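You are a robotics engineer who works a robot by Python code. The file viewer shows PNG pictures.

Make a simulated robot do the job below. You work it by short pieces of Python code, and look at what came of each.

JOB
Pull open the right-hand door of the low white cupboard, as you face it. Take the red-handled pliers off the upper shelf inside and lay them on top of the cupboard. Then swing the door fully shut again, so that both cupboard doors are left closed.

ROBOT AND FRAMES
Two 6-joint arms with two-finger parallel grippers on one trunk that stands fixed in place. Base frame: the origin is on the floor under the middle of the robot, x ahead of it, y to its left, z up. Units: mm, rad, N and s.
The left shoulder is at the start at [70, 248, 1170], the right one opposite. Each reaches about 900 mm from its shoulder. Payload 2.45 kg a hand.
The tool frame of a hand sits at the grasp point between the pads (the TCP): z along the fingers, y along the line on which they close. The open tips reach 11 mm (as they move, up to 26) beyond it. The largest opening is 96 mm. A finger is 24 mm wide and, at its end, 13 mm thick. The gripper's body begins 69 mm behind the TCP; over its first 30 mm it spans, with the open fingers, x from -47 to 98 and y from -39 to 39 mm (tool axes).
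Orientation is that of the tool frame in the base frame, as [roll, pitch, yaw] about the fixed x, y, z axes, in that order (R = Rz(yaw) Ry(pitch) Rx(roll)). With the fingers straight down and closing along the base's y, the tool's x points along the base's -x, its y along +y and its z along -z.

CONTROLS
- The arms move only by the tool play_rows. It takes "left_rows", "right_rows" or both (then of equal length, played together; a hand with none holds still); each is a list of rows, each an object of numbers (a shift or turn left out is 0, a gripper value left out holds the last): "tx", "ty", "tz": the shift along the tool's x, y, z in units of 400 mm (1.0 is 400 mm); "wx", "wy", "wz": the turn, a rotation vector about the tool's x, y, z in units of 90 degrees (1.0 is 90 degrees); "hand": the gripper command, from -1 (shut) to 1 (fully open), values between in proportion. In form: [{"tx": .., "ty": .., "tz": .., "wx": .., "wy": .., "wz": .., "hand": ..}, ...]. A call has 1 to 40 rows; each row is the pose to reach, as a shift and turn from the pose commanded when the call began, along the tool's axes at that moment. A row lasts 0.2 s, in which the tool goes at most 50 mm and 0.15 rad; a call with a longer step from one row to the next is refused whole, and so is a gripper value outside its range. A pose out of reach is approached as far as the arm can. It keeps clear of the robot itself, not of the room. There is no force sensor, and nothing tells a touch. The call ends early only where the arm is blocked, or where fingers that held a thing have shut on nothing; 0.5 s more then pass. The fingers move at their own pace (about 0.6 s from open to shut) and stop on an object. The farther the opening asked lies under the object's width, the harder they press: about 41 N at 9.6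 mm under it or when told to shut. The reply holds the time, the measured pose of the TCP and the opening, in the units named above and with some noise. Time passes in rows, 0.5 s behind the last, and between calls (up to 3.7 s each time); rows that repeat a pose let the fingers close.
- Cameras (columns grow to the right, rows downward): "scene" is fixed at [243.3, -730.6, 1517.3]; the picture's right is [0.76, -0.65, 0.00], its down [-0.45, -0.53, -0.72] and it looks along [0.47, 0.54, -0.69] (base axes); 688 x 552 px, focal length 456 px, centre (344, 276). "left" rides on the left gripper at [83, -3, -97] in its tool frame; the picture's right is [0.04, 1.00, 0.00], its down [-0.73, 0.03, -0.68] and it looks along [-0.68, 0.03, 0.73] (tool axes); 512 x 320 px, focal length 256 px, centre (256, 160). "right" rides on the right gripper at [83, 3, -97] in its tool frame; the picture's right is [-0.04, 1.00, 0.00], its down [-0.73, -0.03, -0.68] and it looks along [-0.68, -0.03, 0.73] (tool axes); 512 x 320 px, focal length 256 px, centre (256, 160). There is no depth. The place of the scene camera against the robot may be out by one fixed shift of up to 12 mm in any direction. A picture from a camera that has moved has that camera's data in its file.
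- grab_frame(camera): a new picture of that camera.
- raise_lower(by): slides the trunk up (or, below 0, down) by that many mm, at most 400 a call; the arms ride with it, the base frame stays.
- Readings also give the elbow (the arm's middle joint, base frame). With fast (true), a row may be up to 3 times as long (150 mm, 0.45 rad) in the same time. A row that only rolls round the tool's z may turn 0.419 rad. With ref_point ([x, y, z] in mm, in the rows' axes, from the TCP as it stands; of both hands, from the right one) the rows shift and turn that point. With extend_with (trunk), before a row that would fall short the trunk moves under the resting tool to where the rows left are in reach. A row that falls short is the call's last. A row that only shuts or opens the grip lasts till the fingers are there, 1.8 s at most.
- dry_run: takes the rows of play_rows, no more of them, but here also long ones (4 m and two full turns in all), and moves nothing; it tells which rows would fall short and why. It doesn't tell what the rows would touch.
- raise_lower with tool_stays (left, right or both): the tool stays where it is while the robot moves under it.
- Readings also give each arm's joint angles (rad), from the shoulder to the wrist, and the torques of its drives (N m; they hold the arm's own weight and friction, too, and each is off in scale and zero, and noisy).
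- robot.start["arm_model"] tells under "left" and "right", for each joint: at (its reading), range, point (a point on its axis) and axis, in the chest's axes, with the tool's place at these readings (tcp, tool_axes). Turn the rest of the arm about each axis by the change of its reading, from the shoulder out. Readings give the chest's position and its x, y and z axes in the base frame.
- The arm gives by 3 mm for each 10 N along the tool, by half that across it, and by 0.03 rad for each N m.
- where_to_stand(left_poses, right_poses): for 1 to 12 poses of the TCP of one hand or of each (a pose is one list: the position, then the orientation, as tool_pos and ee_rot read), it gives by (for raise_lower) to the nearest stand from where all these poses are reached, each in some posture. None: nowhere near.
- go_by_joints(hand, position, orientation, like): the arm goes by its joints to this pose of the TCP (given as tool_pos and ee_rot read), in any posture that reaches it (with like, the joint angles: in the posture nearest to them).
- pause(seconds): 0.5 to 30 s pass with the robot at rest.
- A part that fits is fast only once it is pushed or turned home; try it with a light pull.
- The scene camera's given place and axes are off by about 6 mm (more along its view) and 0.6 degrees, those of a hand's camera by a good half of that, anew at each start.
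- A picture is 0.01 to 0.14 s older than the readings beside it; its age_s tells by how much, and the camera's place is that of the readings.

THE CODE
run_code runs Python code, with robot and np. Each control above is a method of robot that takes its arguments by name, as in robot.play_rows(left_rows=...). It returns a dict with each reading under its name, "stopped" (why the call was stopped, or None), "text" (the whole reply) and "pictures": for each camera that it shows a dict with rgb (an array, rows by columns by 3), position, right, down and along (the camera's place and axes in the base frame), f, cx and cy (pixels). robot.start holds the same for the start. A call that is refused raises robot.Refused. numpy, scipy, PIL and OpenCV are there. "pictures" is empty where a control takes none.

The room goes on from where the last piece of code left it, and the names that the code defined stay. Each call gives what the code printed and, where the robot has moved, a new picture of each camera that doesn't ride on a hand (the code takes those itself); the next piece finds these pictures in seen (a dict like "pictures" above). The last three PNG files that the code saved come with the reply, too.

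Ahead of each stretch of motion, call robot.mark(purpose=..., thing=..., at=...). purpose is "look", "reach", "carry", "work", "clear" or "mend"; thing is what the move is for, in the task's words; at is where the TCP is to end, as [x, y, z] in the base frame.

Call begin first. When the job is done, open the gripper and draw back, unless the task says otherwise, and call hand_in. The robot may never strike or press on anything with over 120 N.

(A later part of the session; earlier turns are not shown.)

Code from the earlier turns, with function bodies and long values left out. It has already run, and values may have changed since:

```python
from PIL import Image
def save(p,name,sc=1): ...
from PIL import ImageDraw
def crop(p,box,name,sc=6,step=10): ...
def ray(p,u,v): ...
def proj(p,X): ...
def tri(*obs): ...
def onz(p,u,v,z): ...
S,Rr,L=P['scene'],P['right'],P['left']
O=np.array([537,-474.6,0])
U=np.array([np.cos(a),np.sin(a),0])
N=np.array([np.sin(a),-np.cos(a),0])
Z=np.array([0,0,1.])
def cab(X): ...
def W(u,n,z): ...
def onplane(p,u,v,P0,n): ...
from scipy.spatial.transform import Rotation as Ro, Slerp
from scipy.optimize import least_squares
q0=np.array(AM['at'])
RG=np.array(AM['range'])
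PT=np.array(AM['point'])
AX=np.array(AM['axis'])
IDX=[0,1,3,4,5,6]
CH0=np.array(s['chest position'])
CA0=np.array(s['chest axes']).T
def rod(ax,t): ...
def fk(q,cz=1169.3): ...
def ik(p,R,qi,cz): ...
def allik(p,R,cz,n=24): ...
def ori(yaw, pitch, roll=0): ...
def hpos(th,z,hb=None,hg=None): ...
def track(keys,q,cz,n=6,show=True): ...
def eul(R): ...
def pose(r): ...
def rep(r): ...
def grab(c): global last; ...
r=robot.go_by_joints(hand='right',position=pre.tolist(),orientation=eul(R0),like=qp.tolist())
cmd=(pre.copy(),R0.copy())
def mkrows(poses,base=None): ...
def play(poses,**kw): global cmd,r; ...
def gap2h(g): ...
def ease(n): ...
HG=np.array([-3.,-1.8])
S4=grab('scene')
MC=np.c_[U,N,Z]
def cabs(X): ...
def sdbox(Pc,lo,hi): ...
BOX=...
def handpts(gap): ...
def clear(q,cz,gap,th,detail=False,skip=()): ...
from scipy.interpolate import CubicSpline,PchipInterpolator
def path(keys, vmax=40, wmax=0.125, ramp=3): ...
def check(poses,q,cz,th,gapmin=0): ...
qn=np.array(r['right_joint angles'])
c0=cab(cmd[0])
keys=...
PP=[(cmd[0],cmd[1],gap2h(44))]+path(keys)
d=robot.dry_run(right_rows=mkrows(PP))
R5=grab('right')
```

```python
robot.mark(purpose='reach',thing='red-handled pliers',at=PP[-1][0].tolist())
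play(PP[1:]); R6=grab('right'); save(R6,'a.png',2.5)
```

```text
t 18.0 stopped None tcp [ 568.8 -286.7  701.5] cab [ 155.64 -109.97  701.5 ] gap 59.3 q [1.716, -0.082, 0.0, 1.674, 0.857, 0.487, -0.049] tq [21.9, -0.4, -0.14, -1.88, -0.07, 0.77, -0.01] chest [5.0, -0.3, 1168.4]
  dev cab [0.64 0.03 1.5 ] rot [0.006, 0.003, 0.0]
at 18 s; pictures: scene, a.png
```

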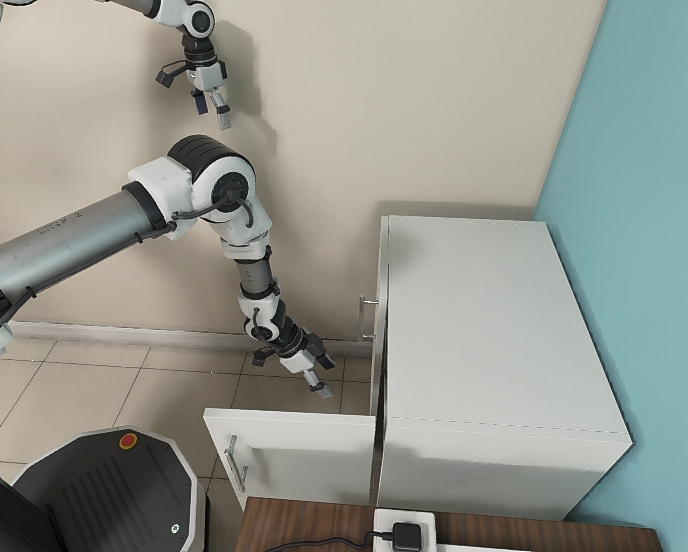

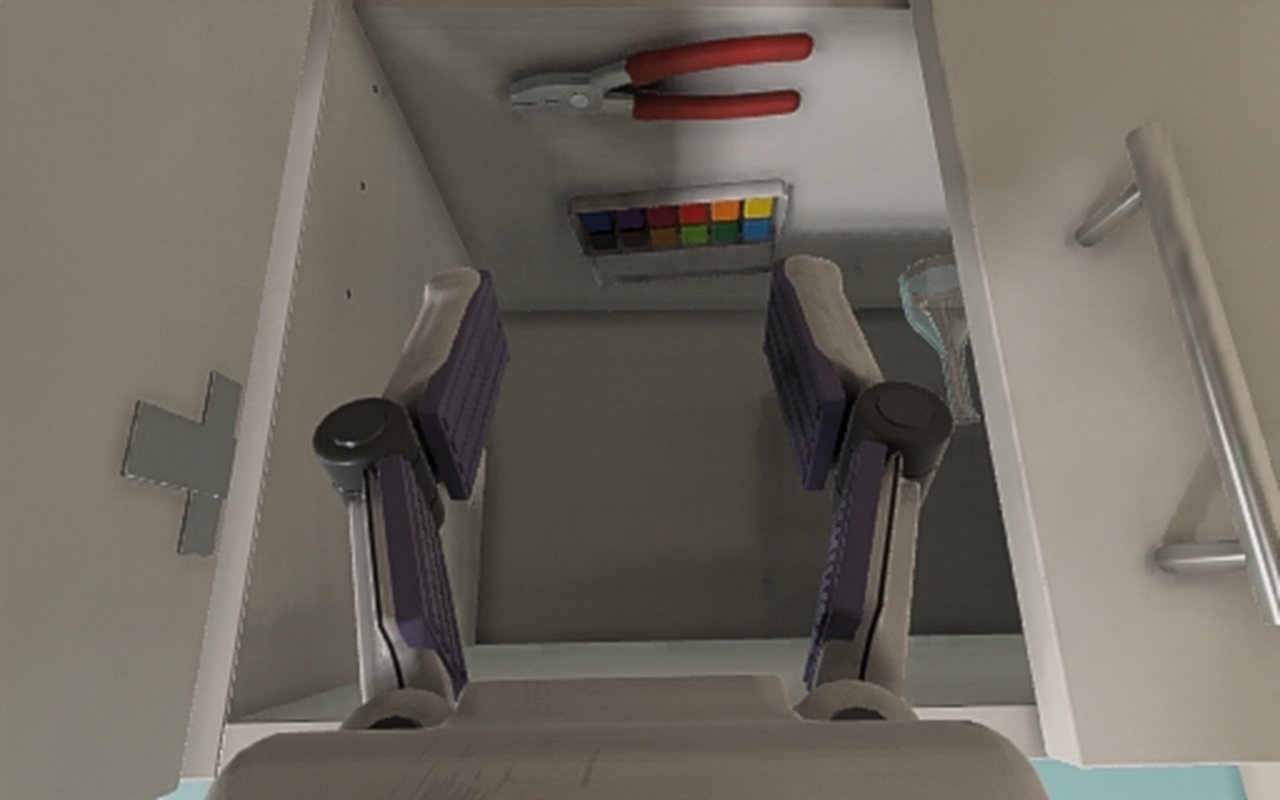

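```python
crop(R6,(130,0,380,135),'a.png',5)
crop(R6,(195,0,335,60),'b.png',9)
for uv in [(357,9),(410,135),(470,258)]: print('side junction',cab(onplane(R6,uv[0]/2.5,uv[1]/2.5,W(15,0,0),U)))
for uv in [(337,0),(222,720)]: print('side front inner edge',cab(onplane(R6,uv[0]/2.5,uv[1]/2.5,W(0,18,0),N)))
for uv in [(910,0),(1043,750)]: print('ldoor inner edge',cab(onplane(R6,uv[0]/2.5,uv[1]/2.5,W(0,16,0),N)))
for uv in [(510,312),(760,310),(880,309)]: print('back junction',cab(onplane(R6,uv[0]/2.5,uv[1]/2.5,W(0,412,0),N)))
print('ceiling',cab(onplane(R6,1000/2.5,707/2.5,W(0,18,0),N)),cab(onplane(R6,640/2.5,641/2.5,W(0,412,0),N)))
for z in (440,460,480):
    print(z,'front',cab(onz(R6,357/2.5,9/2.5,z)),cab(onz(R6,905/2.5,9/2.5,z)),'tip',cab(onz(R6,510/2.5,100/2.5,z+10)),'h1',cab(onz(R6,812/2.5,46/2.5,z+8)),'h2',cab(onz(R6,800/2.5,101/2.5,z+8)))
```

```text
side junction [ 15.    28.8  449.57]
side junction [ 15.   114.37 456.48]
side junction [ 15.   274.6  452.93]
side front inner edge [ 10.24  18.   456.13]
side front inner edge [ 11.74  18.   781.11]
ldoor inner edge [296.78  16.   458.05]
ldoor inner edge [294.87  16.   795.03]
back junction [ 25.01 412.   440.16]
back junction [298.99 412.   440.04]
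back junction [431.89 412.   439.93]
ceiling [283.51  18.   781.63] [161.92 412.   779.14]
440 front [ 10.51  37.16 440.  ] [305.37  36.88 440.  ] tip [ 82.71  91.52 450.  ] h1 [258.45  53.49 448.  ] h2 [262.17  94.93 448.  ]
460 front [ 19.9   19.69 460.  ] [295.38  19.42 460.  ] tip [ 87.51  69.76 470.  ] h1 [251.36  34.44 468.  ] h2 [254.83  73.09 468.  ]
480 front [ 29.28   2.22 480.  ] [285.4    1.97 480.  ] tip [ 92.31  48.   490.  ] h1 [244.27  15.4  488.  ] h2 [247.49  51.25 488.  ]
at 18 s; pictures: a.png, b.png
```

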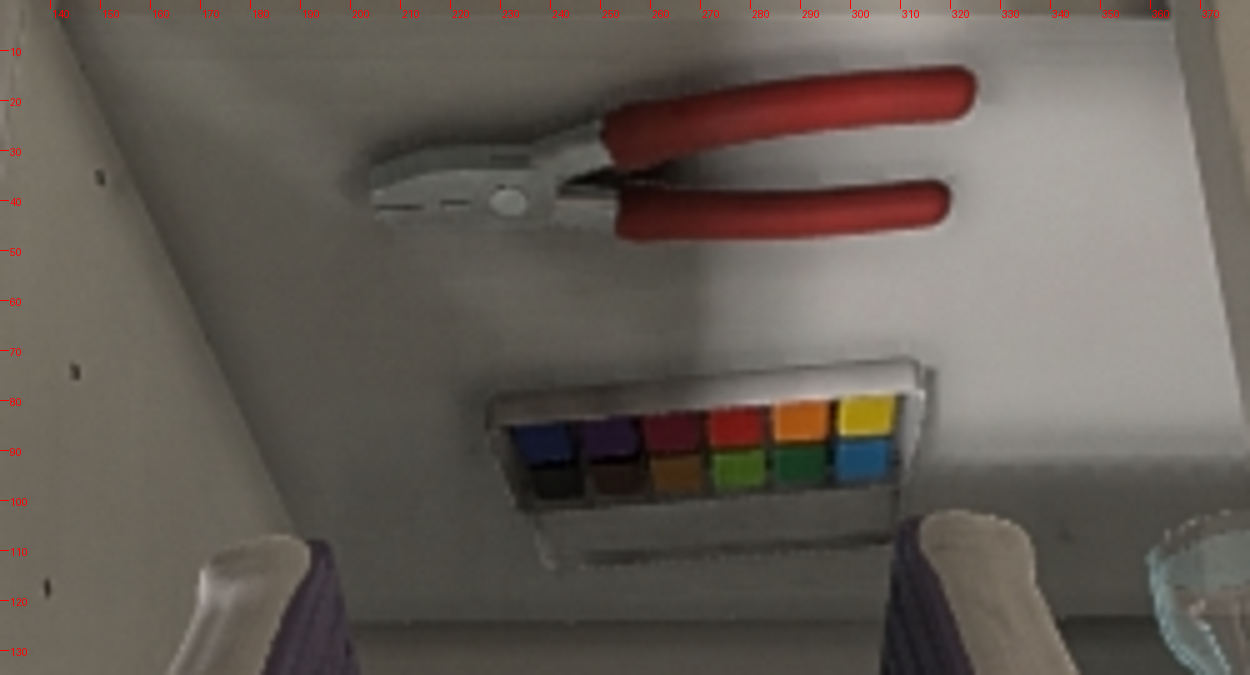

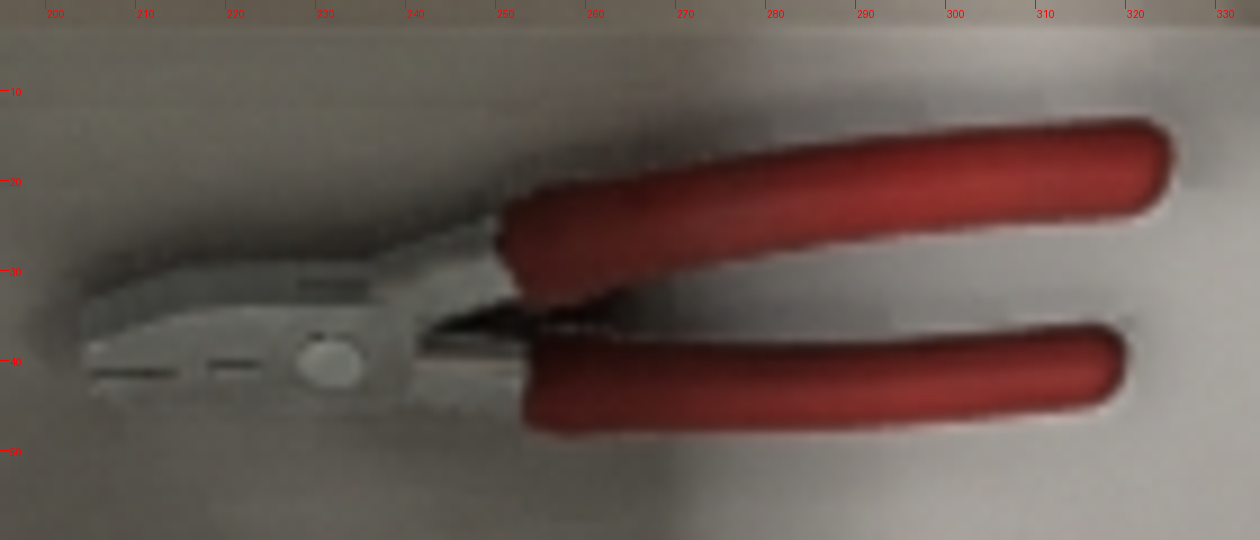

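```python
def fkT(q,ch,ca):
    R=ca.copy(); t=np.array(ch,float); Ts=[]
    for i in range(7):
        if i!=2:
            Ri=rod(AX[i],q[i]-q0[i]); t=t+R@(PT[i]-Ri@PT[i]); R=R@Ri
        Ts.append((R.copy(),t.copy()))
    return Ts
ua=(PT[2]-PT[1])/np.linalg.norm(PT[2]-PT[1]); fa_=AX[4]/np.linalg.norm(AX[4])
print('elbow along upper',(PT[3]-PT[1])@ua,'along fore',(PT[3]-PT[5])@fa_)
# cylinders: link index, a, b, radius
CYL={'upper':(1,PT[1]+ua*110,PT[1]+ua*290,42),'upblock':(1,PT[1]+ua*285,PT[1]+ua*335,55),'elbow':(3,PT[3]-AX[3]*60,PT[3]+AX[3]*60,58),
     'foreblock':(3,PT[5]-fa_*265,PT[5]-fa_*205,52),'fore':(4,PT[5]-fa_*205,PT[5]-fa_*60,34),'wrist':(4,PT[5]-AX[5]*45,PT[5]+AX[5]*45,40),'flange':(5,PT[5]+AX[6]*30,PT[5]+AX[6]*95,38)}
def overlay(p,q,ch,ca,name,sc=2):
    im=Image.fromarray(np.asarray(p['rgb']).astype(np.uint8)); im=im.resize((im.width*sc,im.height*sc),Image.LANCZOS); d=ImageDraw.Draw(im)
    Ts=fkT(q,ch,ca)
    for k,(i,a,b,rad) in CYL.items():
        R,t=Ts[i]; a=R@a+t;b=R@b+t; ax=(b-a)/np.linalg.norm(b-a); e1=np.cross(ax,(a+b)/2-p['position']);e1/=np.linalg.norm(e1);e2=np.cross(ax,e1)
        for c in(a,b): d.line([tuple(proj(p,c+rad*(e1*np.cos(w)+e2*np.sin(w)))*sc) for w in np.linspace(0,2*np.pi,30)],fill=(255,0,0))
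        for sg in(1,-1): d.line([tuple(proj(p,a+sg*rad*e1)*sc),tuple(proj(p,b+sg*rad*e1)*sc)],fill=(255,0,0))
    im.save(name)
S6=grab('scene')
overlay(S6,r['right_joint angles'],r['chest position'],np.array(r['chest axes']).T,'a.png')
overlay(S4,[1.728,0.864,0,2.251,-0.749,0.675,-1.028],[3.8,-.1,1169.8],CA0,'b.png')
overlay(S,q0,CH0,CA0,'c.png')
```

```text
elbow along upper 375.8570993143198 along fore -311.1966659001139
at 18 s; pictures: a.png, b.png, c.png
```

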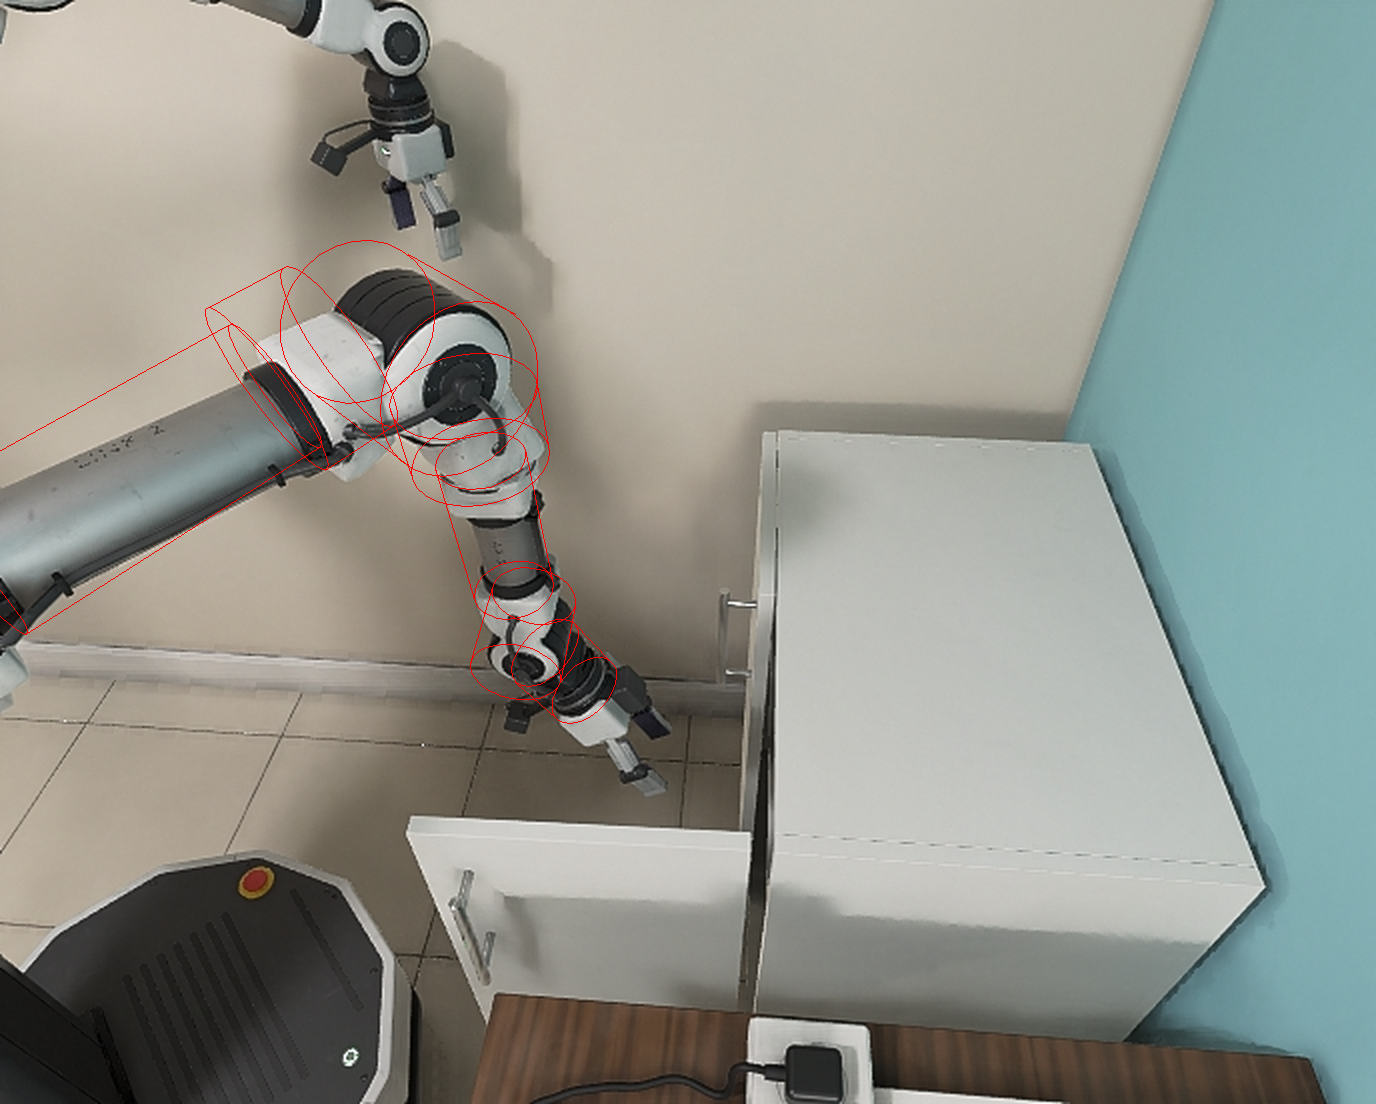

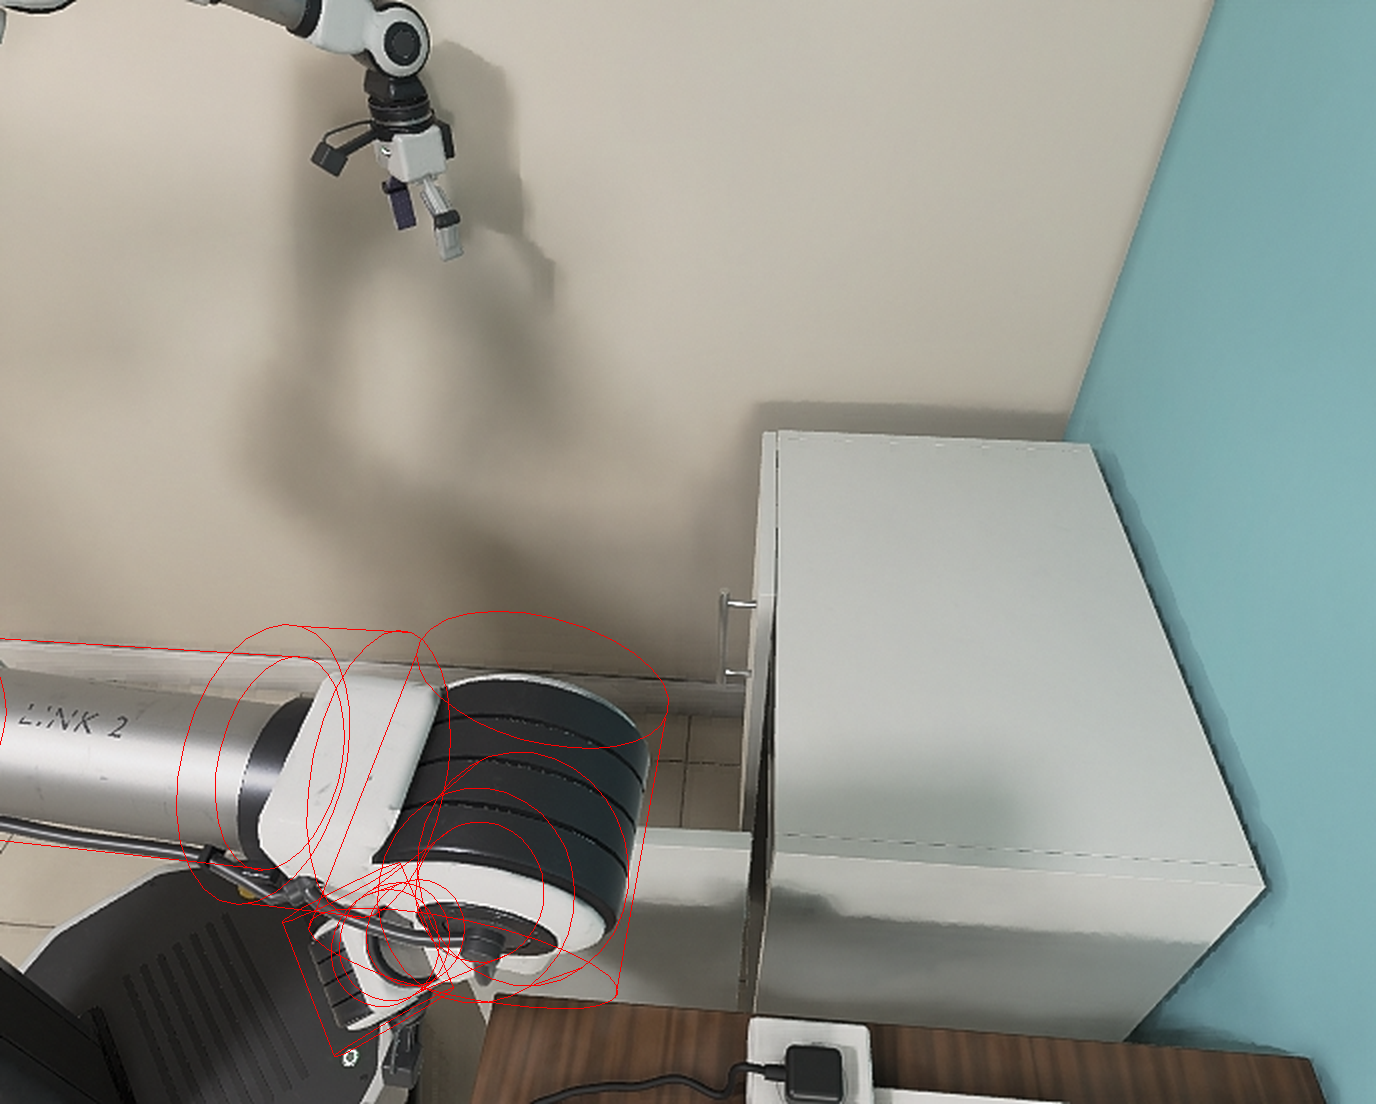

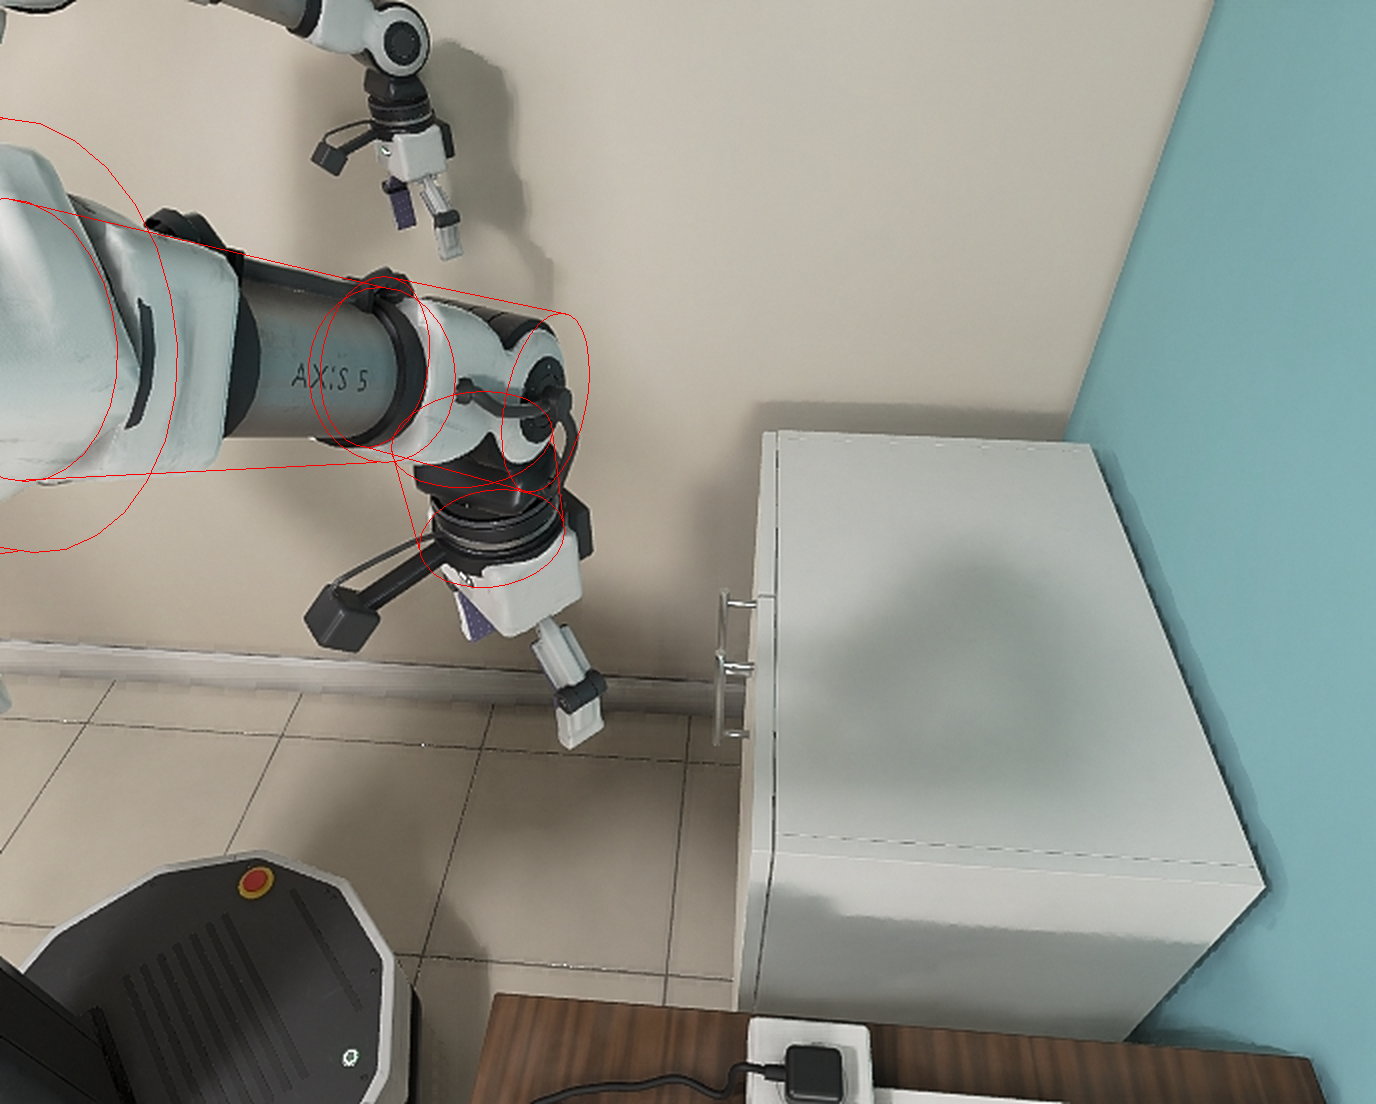

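```python
ue=(PT[3]-PT[1])/np.linalg.norm(PT[3]-PT[1])
CYL={'upper':(1,PT[1]+ua*110,PT[1]+ue*290,31),'upblock':(1,PT[1]+ue*290,PT[1]+ue*340,52),'elbow':(3,PT[3]-AX[3]*45,PT[3]+AX[3]*45,51),
     'foreblock':(3,PT[3]+(PT[4]-PT[3])*.45,PT[4]+(PT[4]-PT[3])*.1,46),'fore1':(4,PT[5]-fa_*200,PT[5]-fa_*160,38),'fore':(4,PT[5]-fa_*160,PT[5]-fa_*50,31),'wrist':(4,PT[5]-AX[5]*40,PT[5]+AX[5]*40,35),'flange':(5,PT[5]+AX[6]*30,PT[5]+AX[6]*95,37)}
overlay(S6,r['right_joint angles'],r['chest position'],np.array(r['chest axes']).T,'a.png')
def cylpts(a,b,rad):
    ax=(b-a)/np.linalg.norm(b-a);e1=np.cross(ax,[.3,.5,.8]);e1/=np.linalg.norm(e1);e2=np.cross(ax,e1);w=np.linspace(0,2*np.pi,24,endpoint=False)
    ring=np.outer(np.cos(w),e1)+np.outer(np.sin(w),e2); n=int(np.linalg.norm(b-a)/9)+2
    return np.vstack([a+(b-a)*t+rad*ring for t in np.linspace(0,1,n)]+[c+f*rad*ring for c in(a,b) for f in(.3,.65)])
SP={k:(i,cylpts(a,b,rad)) for k,(i,a,b,rad) in CYL.items()}
def obst(C,th):
    D={k:sdbox(C,*b) for k,b in BOX.items()}
    t=np.radians(th); d=C[:,:2]-HG
    Cd=np.c_[HG[0]+d[:,0]*np.cos(t)-d[:,1]*np.sin(t),HG[1]+d[:,0]*np.sin(t)+d[:,1]*np.cos(t),C[:,2]]
    D['door']=sdbox(Cd,[-3,-2,75],[295,17,797]); D['handle']=sdbox(Cd,[244,-46,585],[256,0,752]); return D
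def armclear(q,cz,th):
    Ts=fkT(q,[CH0[0],CH0[1],cz],CA0); best=(999,'')
    for k,(i,Pp) in SP.items():
        R,t=Ts[i]
        for o,v in obst(cabs(Pp@R.T+t),th).items():
            if v.min()<best[0]: best=(round(float(v.min())),k+'-'+o)
    return best
def wik(w,cz):
    def f(x): return fk(np.array([x[0],x[1],0,x[2],0,0,0]),cz)[2][5]-w
    o=least_squares(f,[1.5,.1,.8],bounds=(RG[[0,1,3],0],RG[[0,1,3],1])); return np.array([o.x[0],o.x[1],0,o.x[2],0,0,0]),np.linalg.norm(o.fun)
SPs=dict(SP); SP.pop('flange')
for th in (90,108):
  print('door',th)
  for n in (80,50,20,-10,-40):
    row=[]
    for u in (130,160,190,220,245):
        dz2=228**2-(u-160)**2-(n-84)**2; z=447+np.sqrt(dz2); best=(-99,0,'')
        for cz in range(720,1040,20):
            q,e=wik(W(u,n,z),cz)
            if e<.5 and q[3]>0.15:
                c=armclear(q,cz,th)
                if c[0]>=best[0]: best=(c[0],cz,c[1])
        row.append('u%d z%d:%d@%d'%(u,z,best[0],best[1]))
    print(n,row)
SP=SPs
```

```text
door 90
80 ['u130 z672:-9@900', 'u160 z674:-9@860', 'u190 z672:-9@800', 'u220 z666:-99@0', 'u245 z658:-99@0']
50 ['u130 z670:1@900', 'u160 z672:3@860', 'u190 z670:-9@900', 'u220 z664:-9@840', 'u245 z655:-9@760']
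20 ['u130 z663:12@940', 'u160 z665:21@900', 'u190 z663:6@860', 'u220 z657:-9@900', 'u245 z648:-9@840']
-10 ['u130 z652:20@940', 'u160 z654:31@920', 'u190 z652:23@880', 'u220 z645:0@880', 'u245 z636:-8@900']
-40 ['u130 z635:23@940', 'u160 z638:36@920', 'u190 z635:30@900', 'u220 z628:10@900', 'u245 z618:-8@880']
door 108
80 ['u130 z672:-9@900', 'u160 z674:-8@840', 'u190 z672:-6@800', 'u220 z666:-99@0', 'u245 z658:-99@0']
50 ['u130 z670:17@920', 'u160 z672:14@880', 'u190 z670:11@840', 'u220 z664:11@820', 'u245 z655:18@760']
20 ['u130 z663:34@960', 'u160 z665:36@920', 'u190 z663:35@880', 'u220 z657:25@880', 'u245 z648:2@840']
-10 ['u130 z652:45@960', 'u160 z654:54@920', 'u190 z652:52@900', 'u220 z645:25@940', 'u245 z636:6@900']
-40 ['u130 z635:53@980', 'u160 z638:64@920', 'u190 z635:64@920', 'u220 z628:45@960', 'u245 z618:29@920']
at 18 s; pictures: a.png
```

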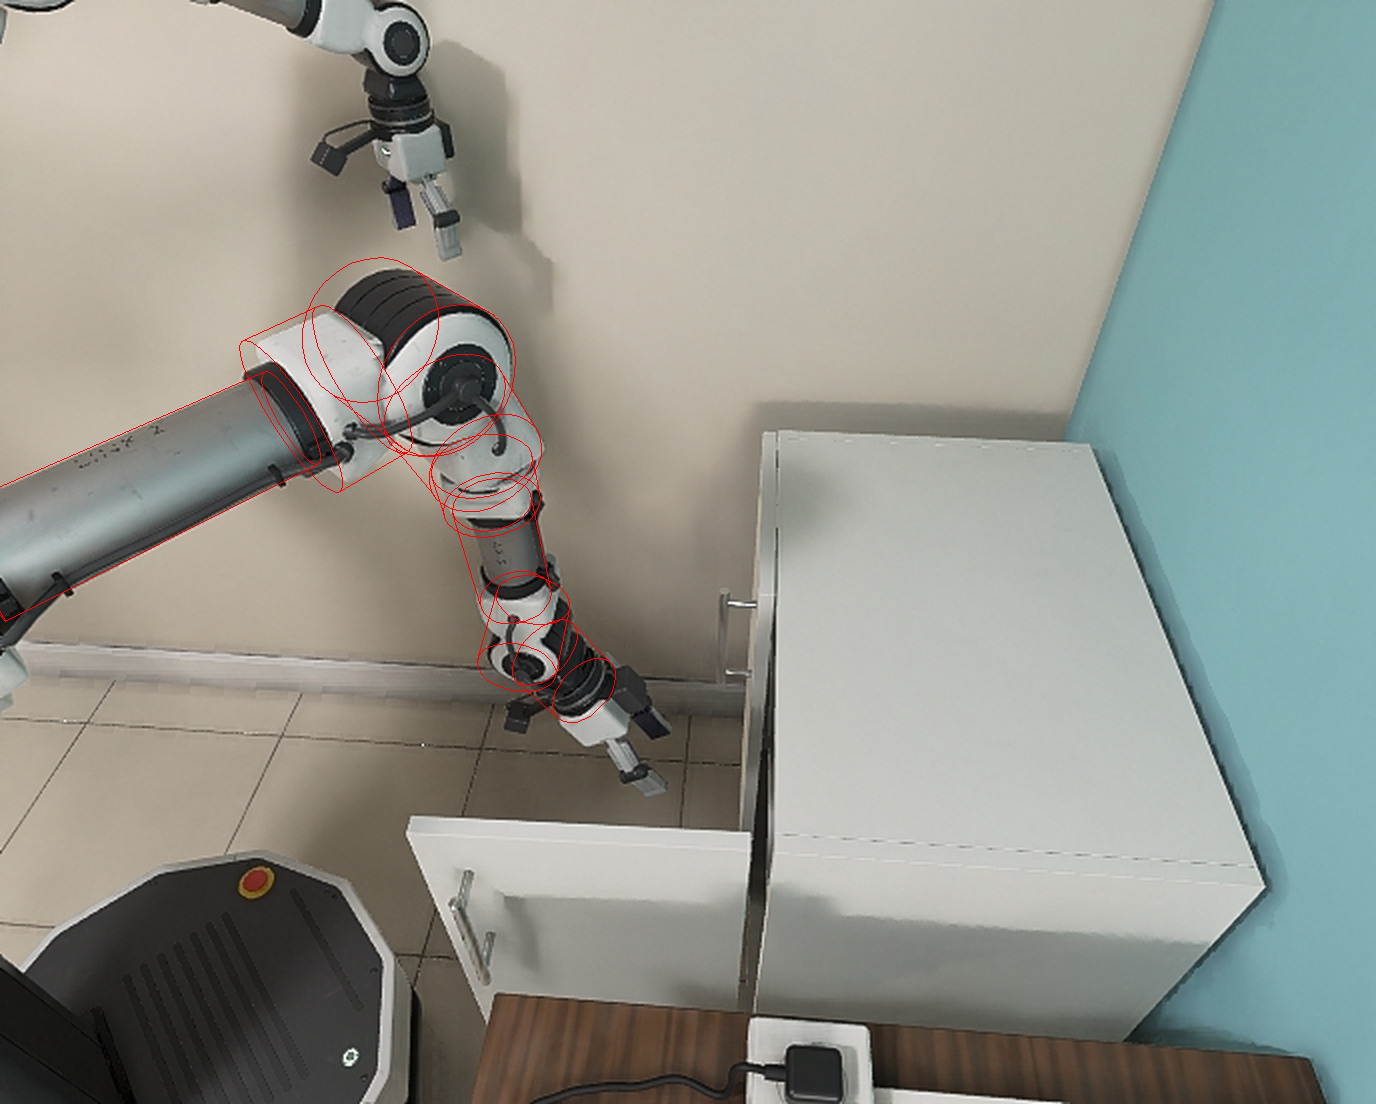

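```python
ZS=443
BOX['shelf']=([15,34,ZS-18],[580,412,ZS]); 
print('paint',[cab(onz(R6,*uv,ZS)).round() for uv in [(228,79),(312,71.5)]])
def gori(side,tilt,psi=-5,lean=0):
    # closing axis along n (turned by psi about z), tips leaning inward by tilt; side=+1 camera toward +u
    R=np.c_[U*side,np.cross(-Z,U*side),-Z]
    R=rod(np.cross(-Z,N),np.radians(tilt))@rod(np.cross(-Z,-U),np.radians(lean))@R
    return rod(np.cross(U,N),np.radians(psi))@R
def handclear(q,cz,gap,th):
    p,R,_=fk(q,cz);H=handpts(gap)[:-2];C=cabs(p+H[:,:3]@R.T)
    return {k:int((v-H[:,3]).min()) for k,v in obst(C,th).items() if (v-H[:,3]).min()<45}
for side in (1,-1):
  for tilt,nc,zc in ((20,70,430),(10,50,441)):
    R=gori(side,tilt); tipc=W(163,nc,zc); p=tipc-R[:,2]*(14 if tilt>15 else 24)
    for cz in (900,930):
        for q in allik(p,R,cz,14):
            print(side,tilt,cz,q[IDX],cab(fk(q,cz)[2][5]).round(),armclear(q,cz,90),handclear(q,cz,92 if tilt>15 else 42,90))
print(MC.T@gori(1,10))
```

```text
paint [array([109., 201., 443.]), array([269., 179., 443.])]
1 20 900 [ 1.57  0.19  0.94  2.66  0.36 -0.64] [156.  -5. 637.] (17, 'foreblock-door') {'ldoor': 28, 'shelf': 5}
1 20 900 [ 1.57  0.19  0.94 -0.48 -0.36  2.51] [156.  -5. 637.] (17, 'foreblock-door') {'ldoor': 28, 'shelf': 5}
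1 20 930 [ 1.48  0.18  0.83  2.72  0.38 -0.68] [156.  -5. 637.] (14, 'foreblock-door') {'ldoor': 28, 'shelf': 5}
1 20 930 [ 1.48  0.18  0.83 -0.43 -0.38  2.46] [156.  -5. 637.] (14, 'foreblock-door') {'ldoor': 28, 'shelf': 5}
1 10 900 [ 1.62  0.21  0.93 -0.18 -0.55  2.21] [159.  10. 668.] (28, 'foreblock-door') {'ldoor': 26, 'shelf': 3}
1 10 930 [ 1.53  0.2   0.83 -0.14 -0.56  2.19] [159.  10. 668.] (27, 'foreblock-door') {'ldoor': 26, 'shelf': 3}
-1 20 900 [1.57 0.19 0.94 2.66 0.37 2.5 ] [156.  -5. 637.] (17, 'foreblock-door') {'side': 33, 'shelf': 5}
-1 20 900 [ 1.57  0.19  0.94 -0.48 -0.36 -0.64] [156.  -5. 637.] (17, 'foreblock-door') {'side': 33, 'shelf': 5}
-1 20 930 [1.48 0.18 0.83 2.72 0.38 2.46] [156.  -5. 637.] (14, 'foreblock-door') {'side': 33, 'shelf': 5}
-1 20 930 [ 1.48  0.18  0.83 -0.42 -0.38 -0.68] [156.  -5. 637.] (14, 'foreblock-door') {'side': 33, 'shelf': 5}
-1 10 900 [ 1.62  0.21  0.93 -0.18 -0.55 -0.94] [160.  10. 668.] (28, 'foreblock-door') {'side': 35, 'shelf': 3}
-1 10 930 [ 1.53  0.2   0.83 -0.14 -0.56 -0.96] [160.  10. 668.] (27, 'foreblock-door') {'side': 35, 'shelf': 3}
[[ 1.    0.09  0.02]
 [-0.09  0.98  0.17]
 [ 0.    0.17 -0.98]]
at 18 s; pictures: none, as the robot has not moved
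```

```python
qn=np.array(r['right_joint angles'])
for cz in (1100,1000,920): print(armclear(qn,cz,90),handclear(qn,cz,60,90))
robot.mark(purpose='reach',thing='red-handled pliers',at=(cmd[0]-Z*245).tolist())
r=robot.raise_lower(by=-245); rep(r); print(r['left_tool_pos'])
cmd=(cmd[0]-Z*245,cmd[1])
R7=grab('right'); save(R7,'a.png',2.5)
```

```text
(92, 'wrist-door') {}
(91, 'wrist-door') {}
(89, 'foreblock-door') {}
t 21.6 stopped None tcp [ 567.3 -286.8  456.7] cab [ 154.51 -110.97  456.7 ] gap 59.3 q [1.714, -0.082, 0.0, 1.672, 0.859, 0.487, -0.052] tq [21.02, -0.24, 0.38, -2.42, 0.11, 0.73, -0.07] chest [3.9, -0.4, 924.4]
[679.3, 247.7, 802.1]
at 22 s; pictures: scene, a.png
```

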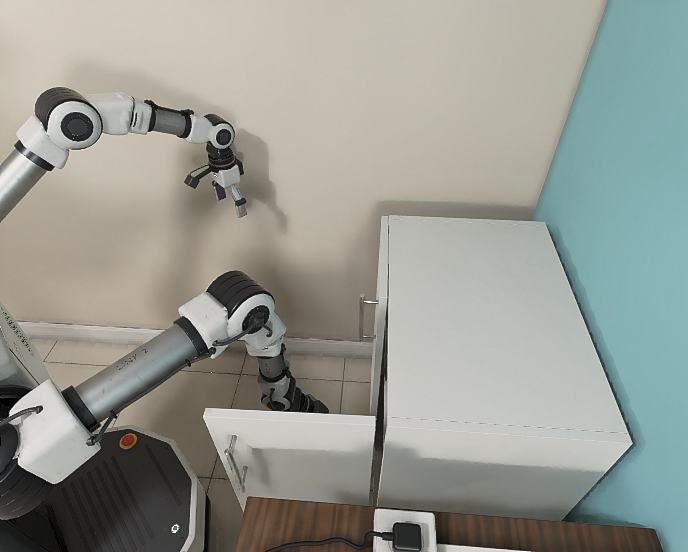

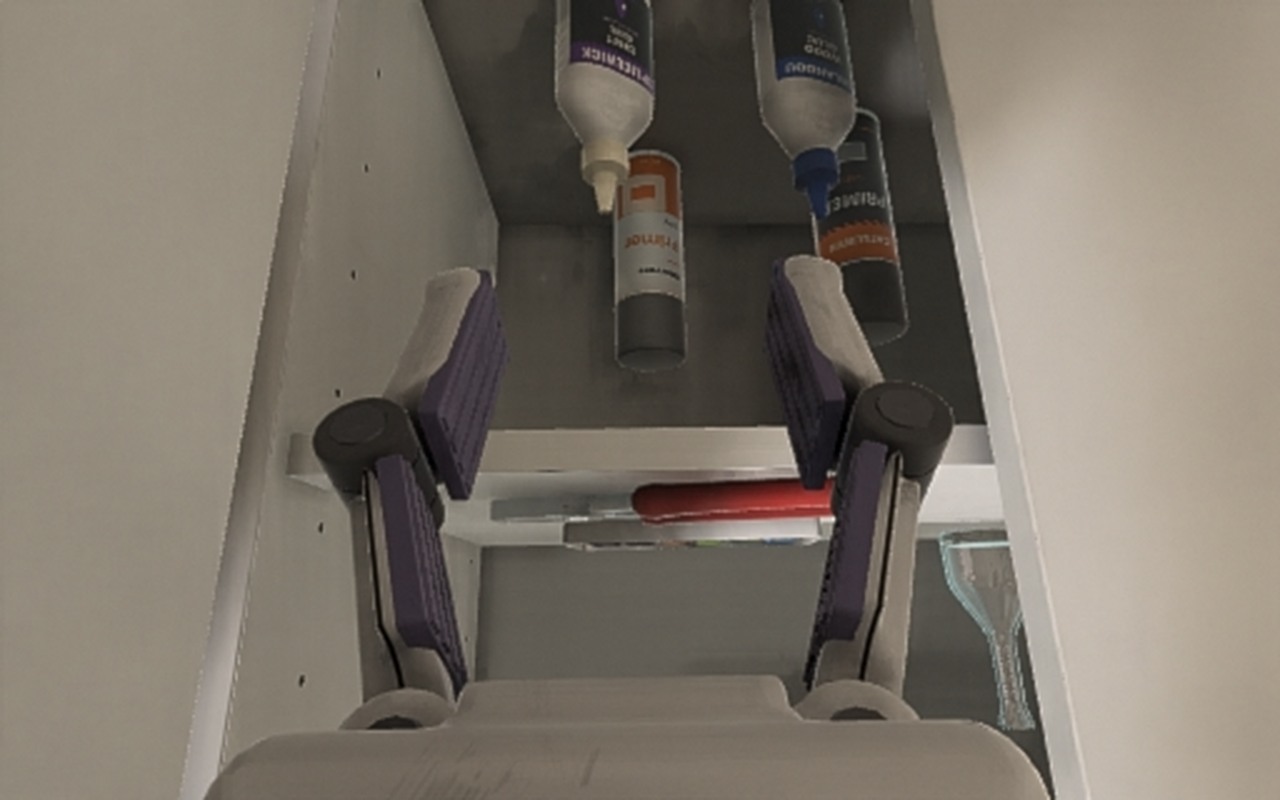

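```python
crop(R7,(185,160,345,230),'a.png',8)
def prof(p,u,v0,v1,w=4):
    a=np.asarray(p['rgb'],float)[v0:v1,u-w:u+w].mean((1,2)); print(u,[(v0+i,int(x)) for i,x in enumerate(a)])
prof(R7,280,166,196); prof(R7,390,166,192,3); prof(R6,340,0,16); prof(R6,180,0,16)
```

```text
280 [(166, 59), (167, 59), (168, 59), (169, 54), (170, 65), (171, 138), (172, 133), (173, 131), (174, 129), (175, 130), (176, 130), (177, 129), (178, 131), (179, 130), (180, 129), (181, 132), (182, 132), (183, 132), (184, 132), (185, 131), (186, 133), (187, 132), (188, 97), (189, 93), (190, 95), (191, 98), (192, 91), (193, 33), (194, 16), (195, 24)]
390 [(166, 45), (167, 45), (168, 41), (169, 60), (170, 128), (171, 137), (172, 134), (173, 134), (174, 135), (175, 135), (176, 136), (177, 135), (178, 137), (179, 138), (180, 138), (181, 139), (182, 140), (183, 139), (184, 137), (185, 157), (186, 206), (187, 207), (188, 204), (189, 203), (190, 202), (191, 202)]
340 [(0, 96), (1, 95), (2, 96), (3, 119), (4, 121), (5, 121), (6, 122), (7, 124), (8, 121), (9, 124), (10, 127), (11, 130), (12, 129), (13, 134), (14, 137), (15, 140)]
180 [(0, 92), (1, 93), (2, 93), (3, 95), (4, 93), (5, 92), (6, 91), (7, 92), (8, 92), (9, 91), (10, 90), (11, 89), (12, 92), (13, 92), (14, 93), (15, 93)]
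at 22 s; pictures: a.png
```

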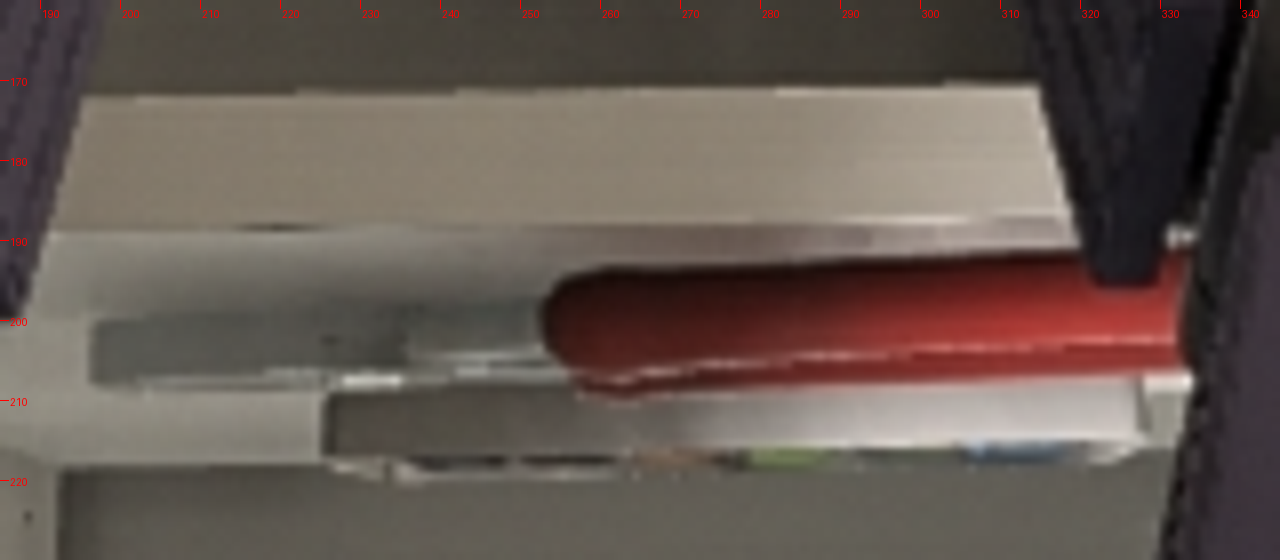

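```python
def edge(p1,uv1,p2,uv2):
    (o1,d1),(o2,d2)=ray(p1,*uv1),ray(p2,*uv2); o1,o2=cab(o1)[1:],cab(o2)[1:]; d1,d2=(d1@MC)[1:],(d2@MC)[1:]
    t=np.linalg.solve(np.c_[d1,-d2],o2-o1); return o1+d1*t[0]
print('bottom edge',edge(R6,(280,3.1),R7,(280,171)),'top edge',edge(R6,(220,11.6),R7,(220,188.6)),'back',edge(R6,(260,124),R7,(210,218)))
print('tip top',cab(tri((R6,204.5,39),(R7,196.5,207.7))[0]),'near handle start',cab(tri((R6,250.3,27),(R7,252.8,200))[0]))
print('paint corner',cab(tri((R6,228,79),(R7,226,209.5))[0]))
ZS=edge(R6,(220,11.6),R7,(220,188.6))[1]
img=np.asarray(R6['rgb'],float); red=(img[...,0]>1.5*img[...,1])&(img[...,0]>1.5*img[...,2]); red[55:]=0
for u in range(254,324,6):
    v=np.where(red[:,u])[0]
    if len(v)==0: continue
    sp=np.split(v,np.where(np.diff(v)>1)[0]+1)
    print(u,[(cab(onz(R6,u+.5,(a[0]+a[-1]+1)/2,ZS+7.3))[:2].round(1).tolist(),len(a)) for a in sp])
print('rivet',cab(onz(R6,231.7,40.2,ZS+13)),'tip',cab(onz(R6,204.7,41.3,ZS+12)))
```

```text
bottom edge [ 48.98 425.34] top edge [ 44.57 445.56] back [396.19 446.57]
tip top [ 87.2   76.98 461.68] near handle start [154.03  60.67 455.87]
paint corner [111.12 189.34 451.12]
254 [([159.8, 64.6], 13), ([160.0, 93.7], 11)]
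260 [([168.4, 64.6], 15), ([169.3, 93.8], 11)]
266 [([176.8, 61.0], 13), ([178.6, 94.8], 10)]
272 [([185.1, 58.4], 12), ([187.9, 94.9], 10)]
278 [([193.4, 56.7], 12), ([197.2, 94.9], 10)]
284 [([201.7, 54.9], 12), ([206.5, 94.9], 10)]
290 [([210.0, 54.1], 11), ([215.8, 94.9], 10)]
296 [([218.1, 52.4], 11), ([225.0, 93.9], 9)]
302 [([226.2, 50.7], 11), ([234.1, 92.9], 10)]
308 [([234.5, 50.7], 11), ([243.2, 91.9], 9)]
314 [([242.7, 49.9], 10), ([252.0, 89.8], 9)]
320 [([250.8, 49.0], 11)]
rivet [125.84  82.69 458.56] tip [ 85.1   85.9  457.56]
at 22 s; pictures: none, as the robot has not moved
```

```python
ZS=446; CZ=924.4; BOX['shelf']=([15,44,ZS-19],[580,400,ZS]); BOX['pliers']=([85,45,ZS],[260,102,ZS+15])
Rg=gori(-1,22,-6); pe=W(166,0,466)-Rg[:,2]*21
qn=np.array(r['right_joint angles'])
qe,e=ik(pe,Rg,np.array([1.6,.1,0,1.2,-.6,-.3,-.5]),CZ); print(qe,e,cab(pe))
for t in np.linspace(0,1,9):
    q=qn+(qe-qn)*t; print(round(t,2),cab(fk(q,CZ)[0]).round(),armclear(q,CZ,90),handclear(q,CZ,60,90))
for nc,zc,tilt in [(0,466,22),(0,466,15),(0,466,10),(20,466,15),(40,466,17),(74,460,20),(74,440,15),(63,444,11)]:
    R=gori(-1,tilt,-6);q,e=ik(W(170,nc,zc)-R[:,2]*20,R,qe,CZ);print(nc,zc,tilt,q[IDX],round(e,1),cab(fk(q,CZ)[2][5]).round(),armclear(q,CZ,90))
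```

```text
[ 1.73  0.12  0.    1.35 -1.33 -0.23  0.28] 4.899555272362689e-12 [165.18  -7.82 485.47]
0.0 [ 152. -112.  459.] (90, 'fore1-door') {}
0.12 [ 182. -111.  457.] (88, 'wrist-door') {}
0.25 [ 202. -111.  457.] (86, 'foreblock-door') {}
0.38 [ 211. -111.  458.] (83, 'foreblock-door') {}
0.5 [ 211. -106.  459.] (81, 'foreblock-door') {}
0.62 [203. -94. 461.] (78, 'foreblock-door') {}
0.75 [191. -74. 465.] (75, 'fore1-door') {}
0.88 [177. -45. 473.] (71, 'fore1-door') {'pliers': 43, 'door': 42}
1.0 [165.  -8. 485.] (68, 'fore1-door') {'shelf': 35, 'pliers': 21, 'door': 35}
0 466 22 [ 1.73  0.11  1.33 -1.29 -0.23  0.24] 0.0 [161. -84. 676.] (70, 'fore1-door')
0 466 15 [ 1.71  0.14  1.24 -0.56 -0.29 -0.51] 0.0 [164. -58. 685.] (67, 'wrist-top')
0 466 10 [ 1.7   0.15  1.16 -0.28 -0.4  -0.8 ] 0.0 [166. -39. 689.] (56, 'wrist-top')
20 466 15 [ 1.69  0.16  1.15 -0.46 -0.34 -0.63] 0.0 [164. -38. 685.] (58, 'wrist-top')
40 466 17 [ 1.66  0.17  1.09 -0.48 -0.35 -0.63] 0.0 [163. -26. 683.] (52, 'fore-top')
74 460 20 [ 1.59  0.19  0.94 -0.46 -0.38 -0.67] 0.0 [162.  -3. 673.] (39, 'foreblock-door')
74 440 15 [ 1.5   0.19  0.75 -0.21 -0.53 -0.91] 0.0 [164.  16. 659.] (17, 'foreblock-door')
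63 444 11 [ 1.5   0.2   0.74 -0.13 -0.6  -0.98] 0.0 [166.  20. 666.] (19, 'foreblock-door')
at 22 s; pictures: none, as the robot has not moved
```

```python
Rg=gori(-1,14,-6); pe=W(168,0,470)-Rg[:,2]*21
qe,e=ik(pe,Rg,np.array([1.6,.1,0,1.2,-.6,-.3,-.5]),CZ); print(qe,e,cab(pe))
ok=True
for t in np.linspace(0,1,13):
    q=qn+(qe-qn)*t; a=armclear(q,CZ,90); h=handclear(q,CZ,60,90); ok&=a[0]>25 and min(h.values(),default=99)>18
print(ok,a,h)
if ok:
    robot.mark(purpose='reach',thing='red-handled pliers',at=pe.tolist())
    r=robot.go_by_joints(hand='right',position=pe.tolist(),orientation=eul(Rg),like=qe.tolist()); rep(r)
    cmd=(pe.copy(),Rg.copy()); R8=grab('right'); save(R8,'a.png',2.5)
```

```text
[ 1.73  0.14  0.    1.24 -0.5  -0.31 -0.57] 6.020155527013719e-13 [167.47  -5.05 490.38]
True (61, 'wrist-top') {'shelf': 34, 'pliers': 20, 'door': 39}
t 23.8 stopped None tcp [ 650.9 -351.9  489.3] cab [167.32  -5.79 489.3 ] gap 59.3 q [1.742, 0.147, 0.0, 1.269, -0.536, -0.293, -0.538] tq [24.42, -0.87, -0.14, -4.34, -0.13, 0.15, 0.04] chest [4.1, -0.7, 924.3]
at 24 s; pictures: scene, a.png
```

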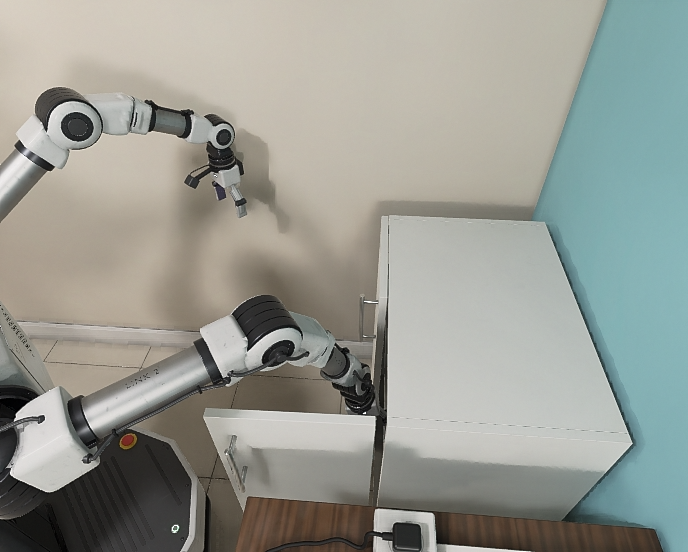

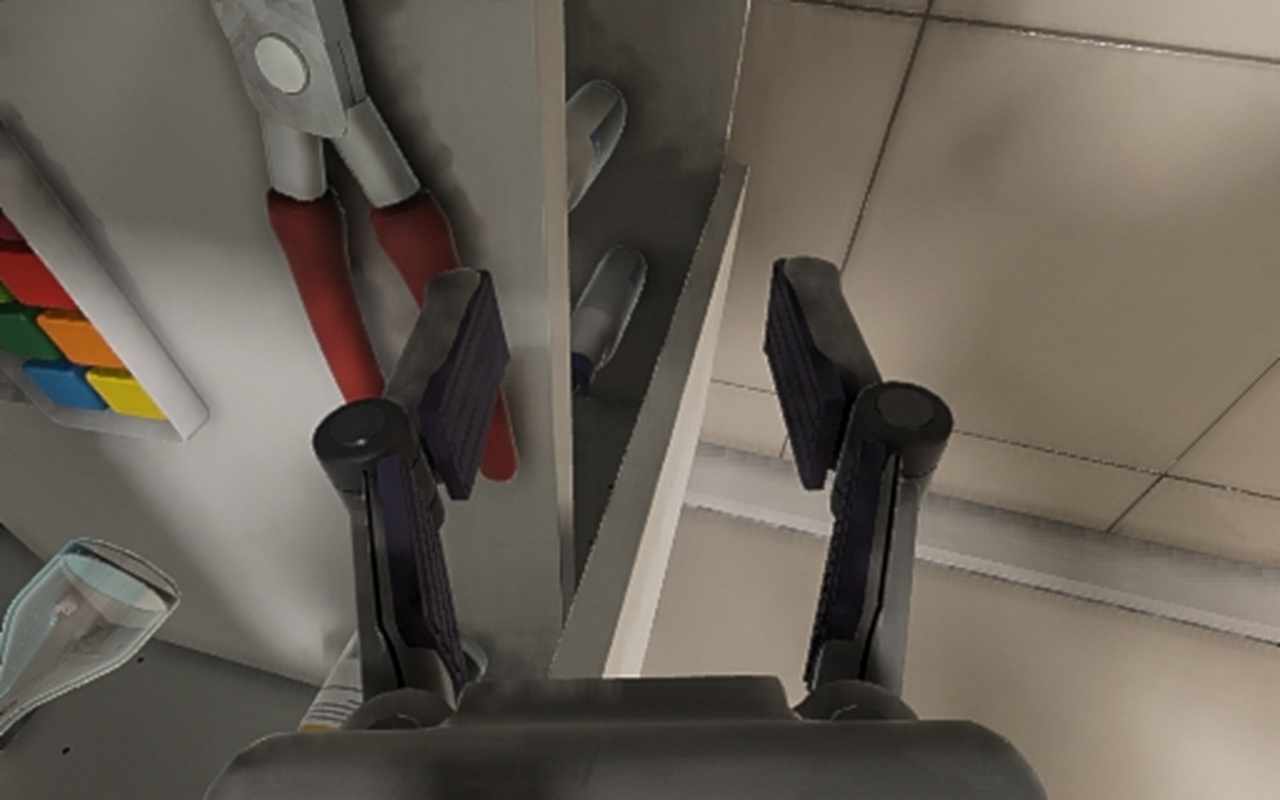

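```python
def c25(u,v): return u/2.5,v/2.5
print('cam',cab(R8['position']))
X,e=tri((R6,231.7,40.2),(R8,*c25(281,64)),(R7,231.2,207.4)); print('rivet',cab(X),np.round(e,1))
X,e=tri((R8,*c25(281,64)),(R7,231.2,207.4)); print('rivet 7+8',cab(X),np.round(e,1))
X,e=tri((R6,324,17.7),(R8,*c25(501,474))); print('handle end',cab(X),np.round(e,1))
for uv in [(535,0),(547,300),(560,580)]: print('top edge',cab(onz(R8,*c25(*uv),446.5)), edge(R8,c25(*uv),R7,(250,188.2)))
for uv in [(564,0),(569,300),(574,580)]: print('bot edge',cab(onz(R8,*c25(*uv),428)), edge(R8,c25(*uv),R7,(250,171.3)))
for nm,uv in dict(f0=(267,200),f1=(274,240),f2=(293,290),f3=(318,350),f4=(342,398),n0=(430,193),n1=(450,228),n2=(461,262),n3=(508,410),n4=(519,460)).items(): print(nm,cab(onz(R8,*c25(*uv),454.5)))
p,R=pose(r)
for sg,uvs in((-1,[(488,271),(510,355),(470,497)]),(1,[(775,262),(764,345),(806,486)])):
    for uv in uvs:
        X=onplane(R8,*c25(*uv),p+R[:,1]*sg*29.65,R[:,1]); print('pad',R.T@(X-p))
crop(R8,(90,0,250,200),'a.png',5)
```

```text
cam [ 82.72 -22.62 584.  ]
rivet [127.92  80.21 461.95] [2.  1.7 0.8]
rivet 7+8 [128.98  81.74 461.56] [0.7 0.7]
handle end [254.69  45.98 456.94] [1.6 1.6]
top edge [115.46  31.23 446.5 ] [ 30.54 448.27]
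top edge [187.68  31.85 446.5 ] [ 31.2  448.14]
top edge [336.36  32.28 446.5 ] [ 31.66 448.05]
bot edge [119.11  31.61 428.  ] [ 30.85 430.2 ]
bot edge [200.13  31.91 428.  ] [ 31.17 430.12]
bot edge [367.    32.34 428.  ] [ 31.64 429.99]
f0 [167.48 105.14 454.5 ]
f1 [179.74 107.72 454.5 ]
f2 [196.18 107.69 454.5 ]
f3 [218.74 106.81 454.5 ]
f4 [239.2  104.35 454.5 ]
n0 [157.02  57.19 454.5 ]
n1 [165.57  53.37 454.5 ]
n2 [174.99  51.79 454.5 ]
n3 [226.63  43.47 454.5 ]
n4 [249.95  41.59 454.5 ]
pad [ 19.13 -29.65   8.08]
pad [ -2.79 -29.65   9.95]
pad [  0.31 -29.65 -31.16]
pad [ 4.76 29.65 31.43]
pad [-20.49  29.65  32.98]
pad [-14.15  29.65 -18.98]
at 24 s; pictures: a.png
```

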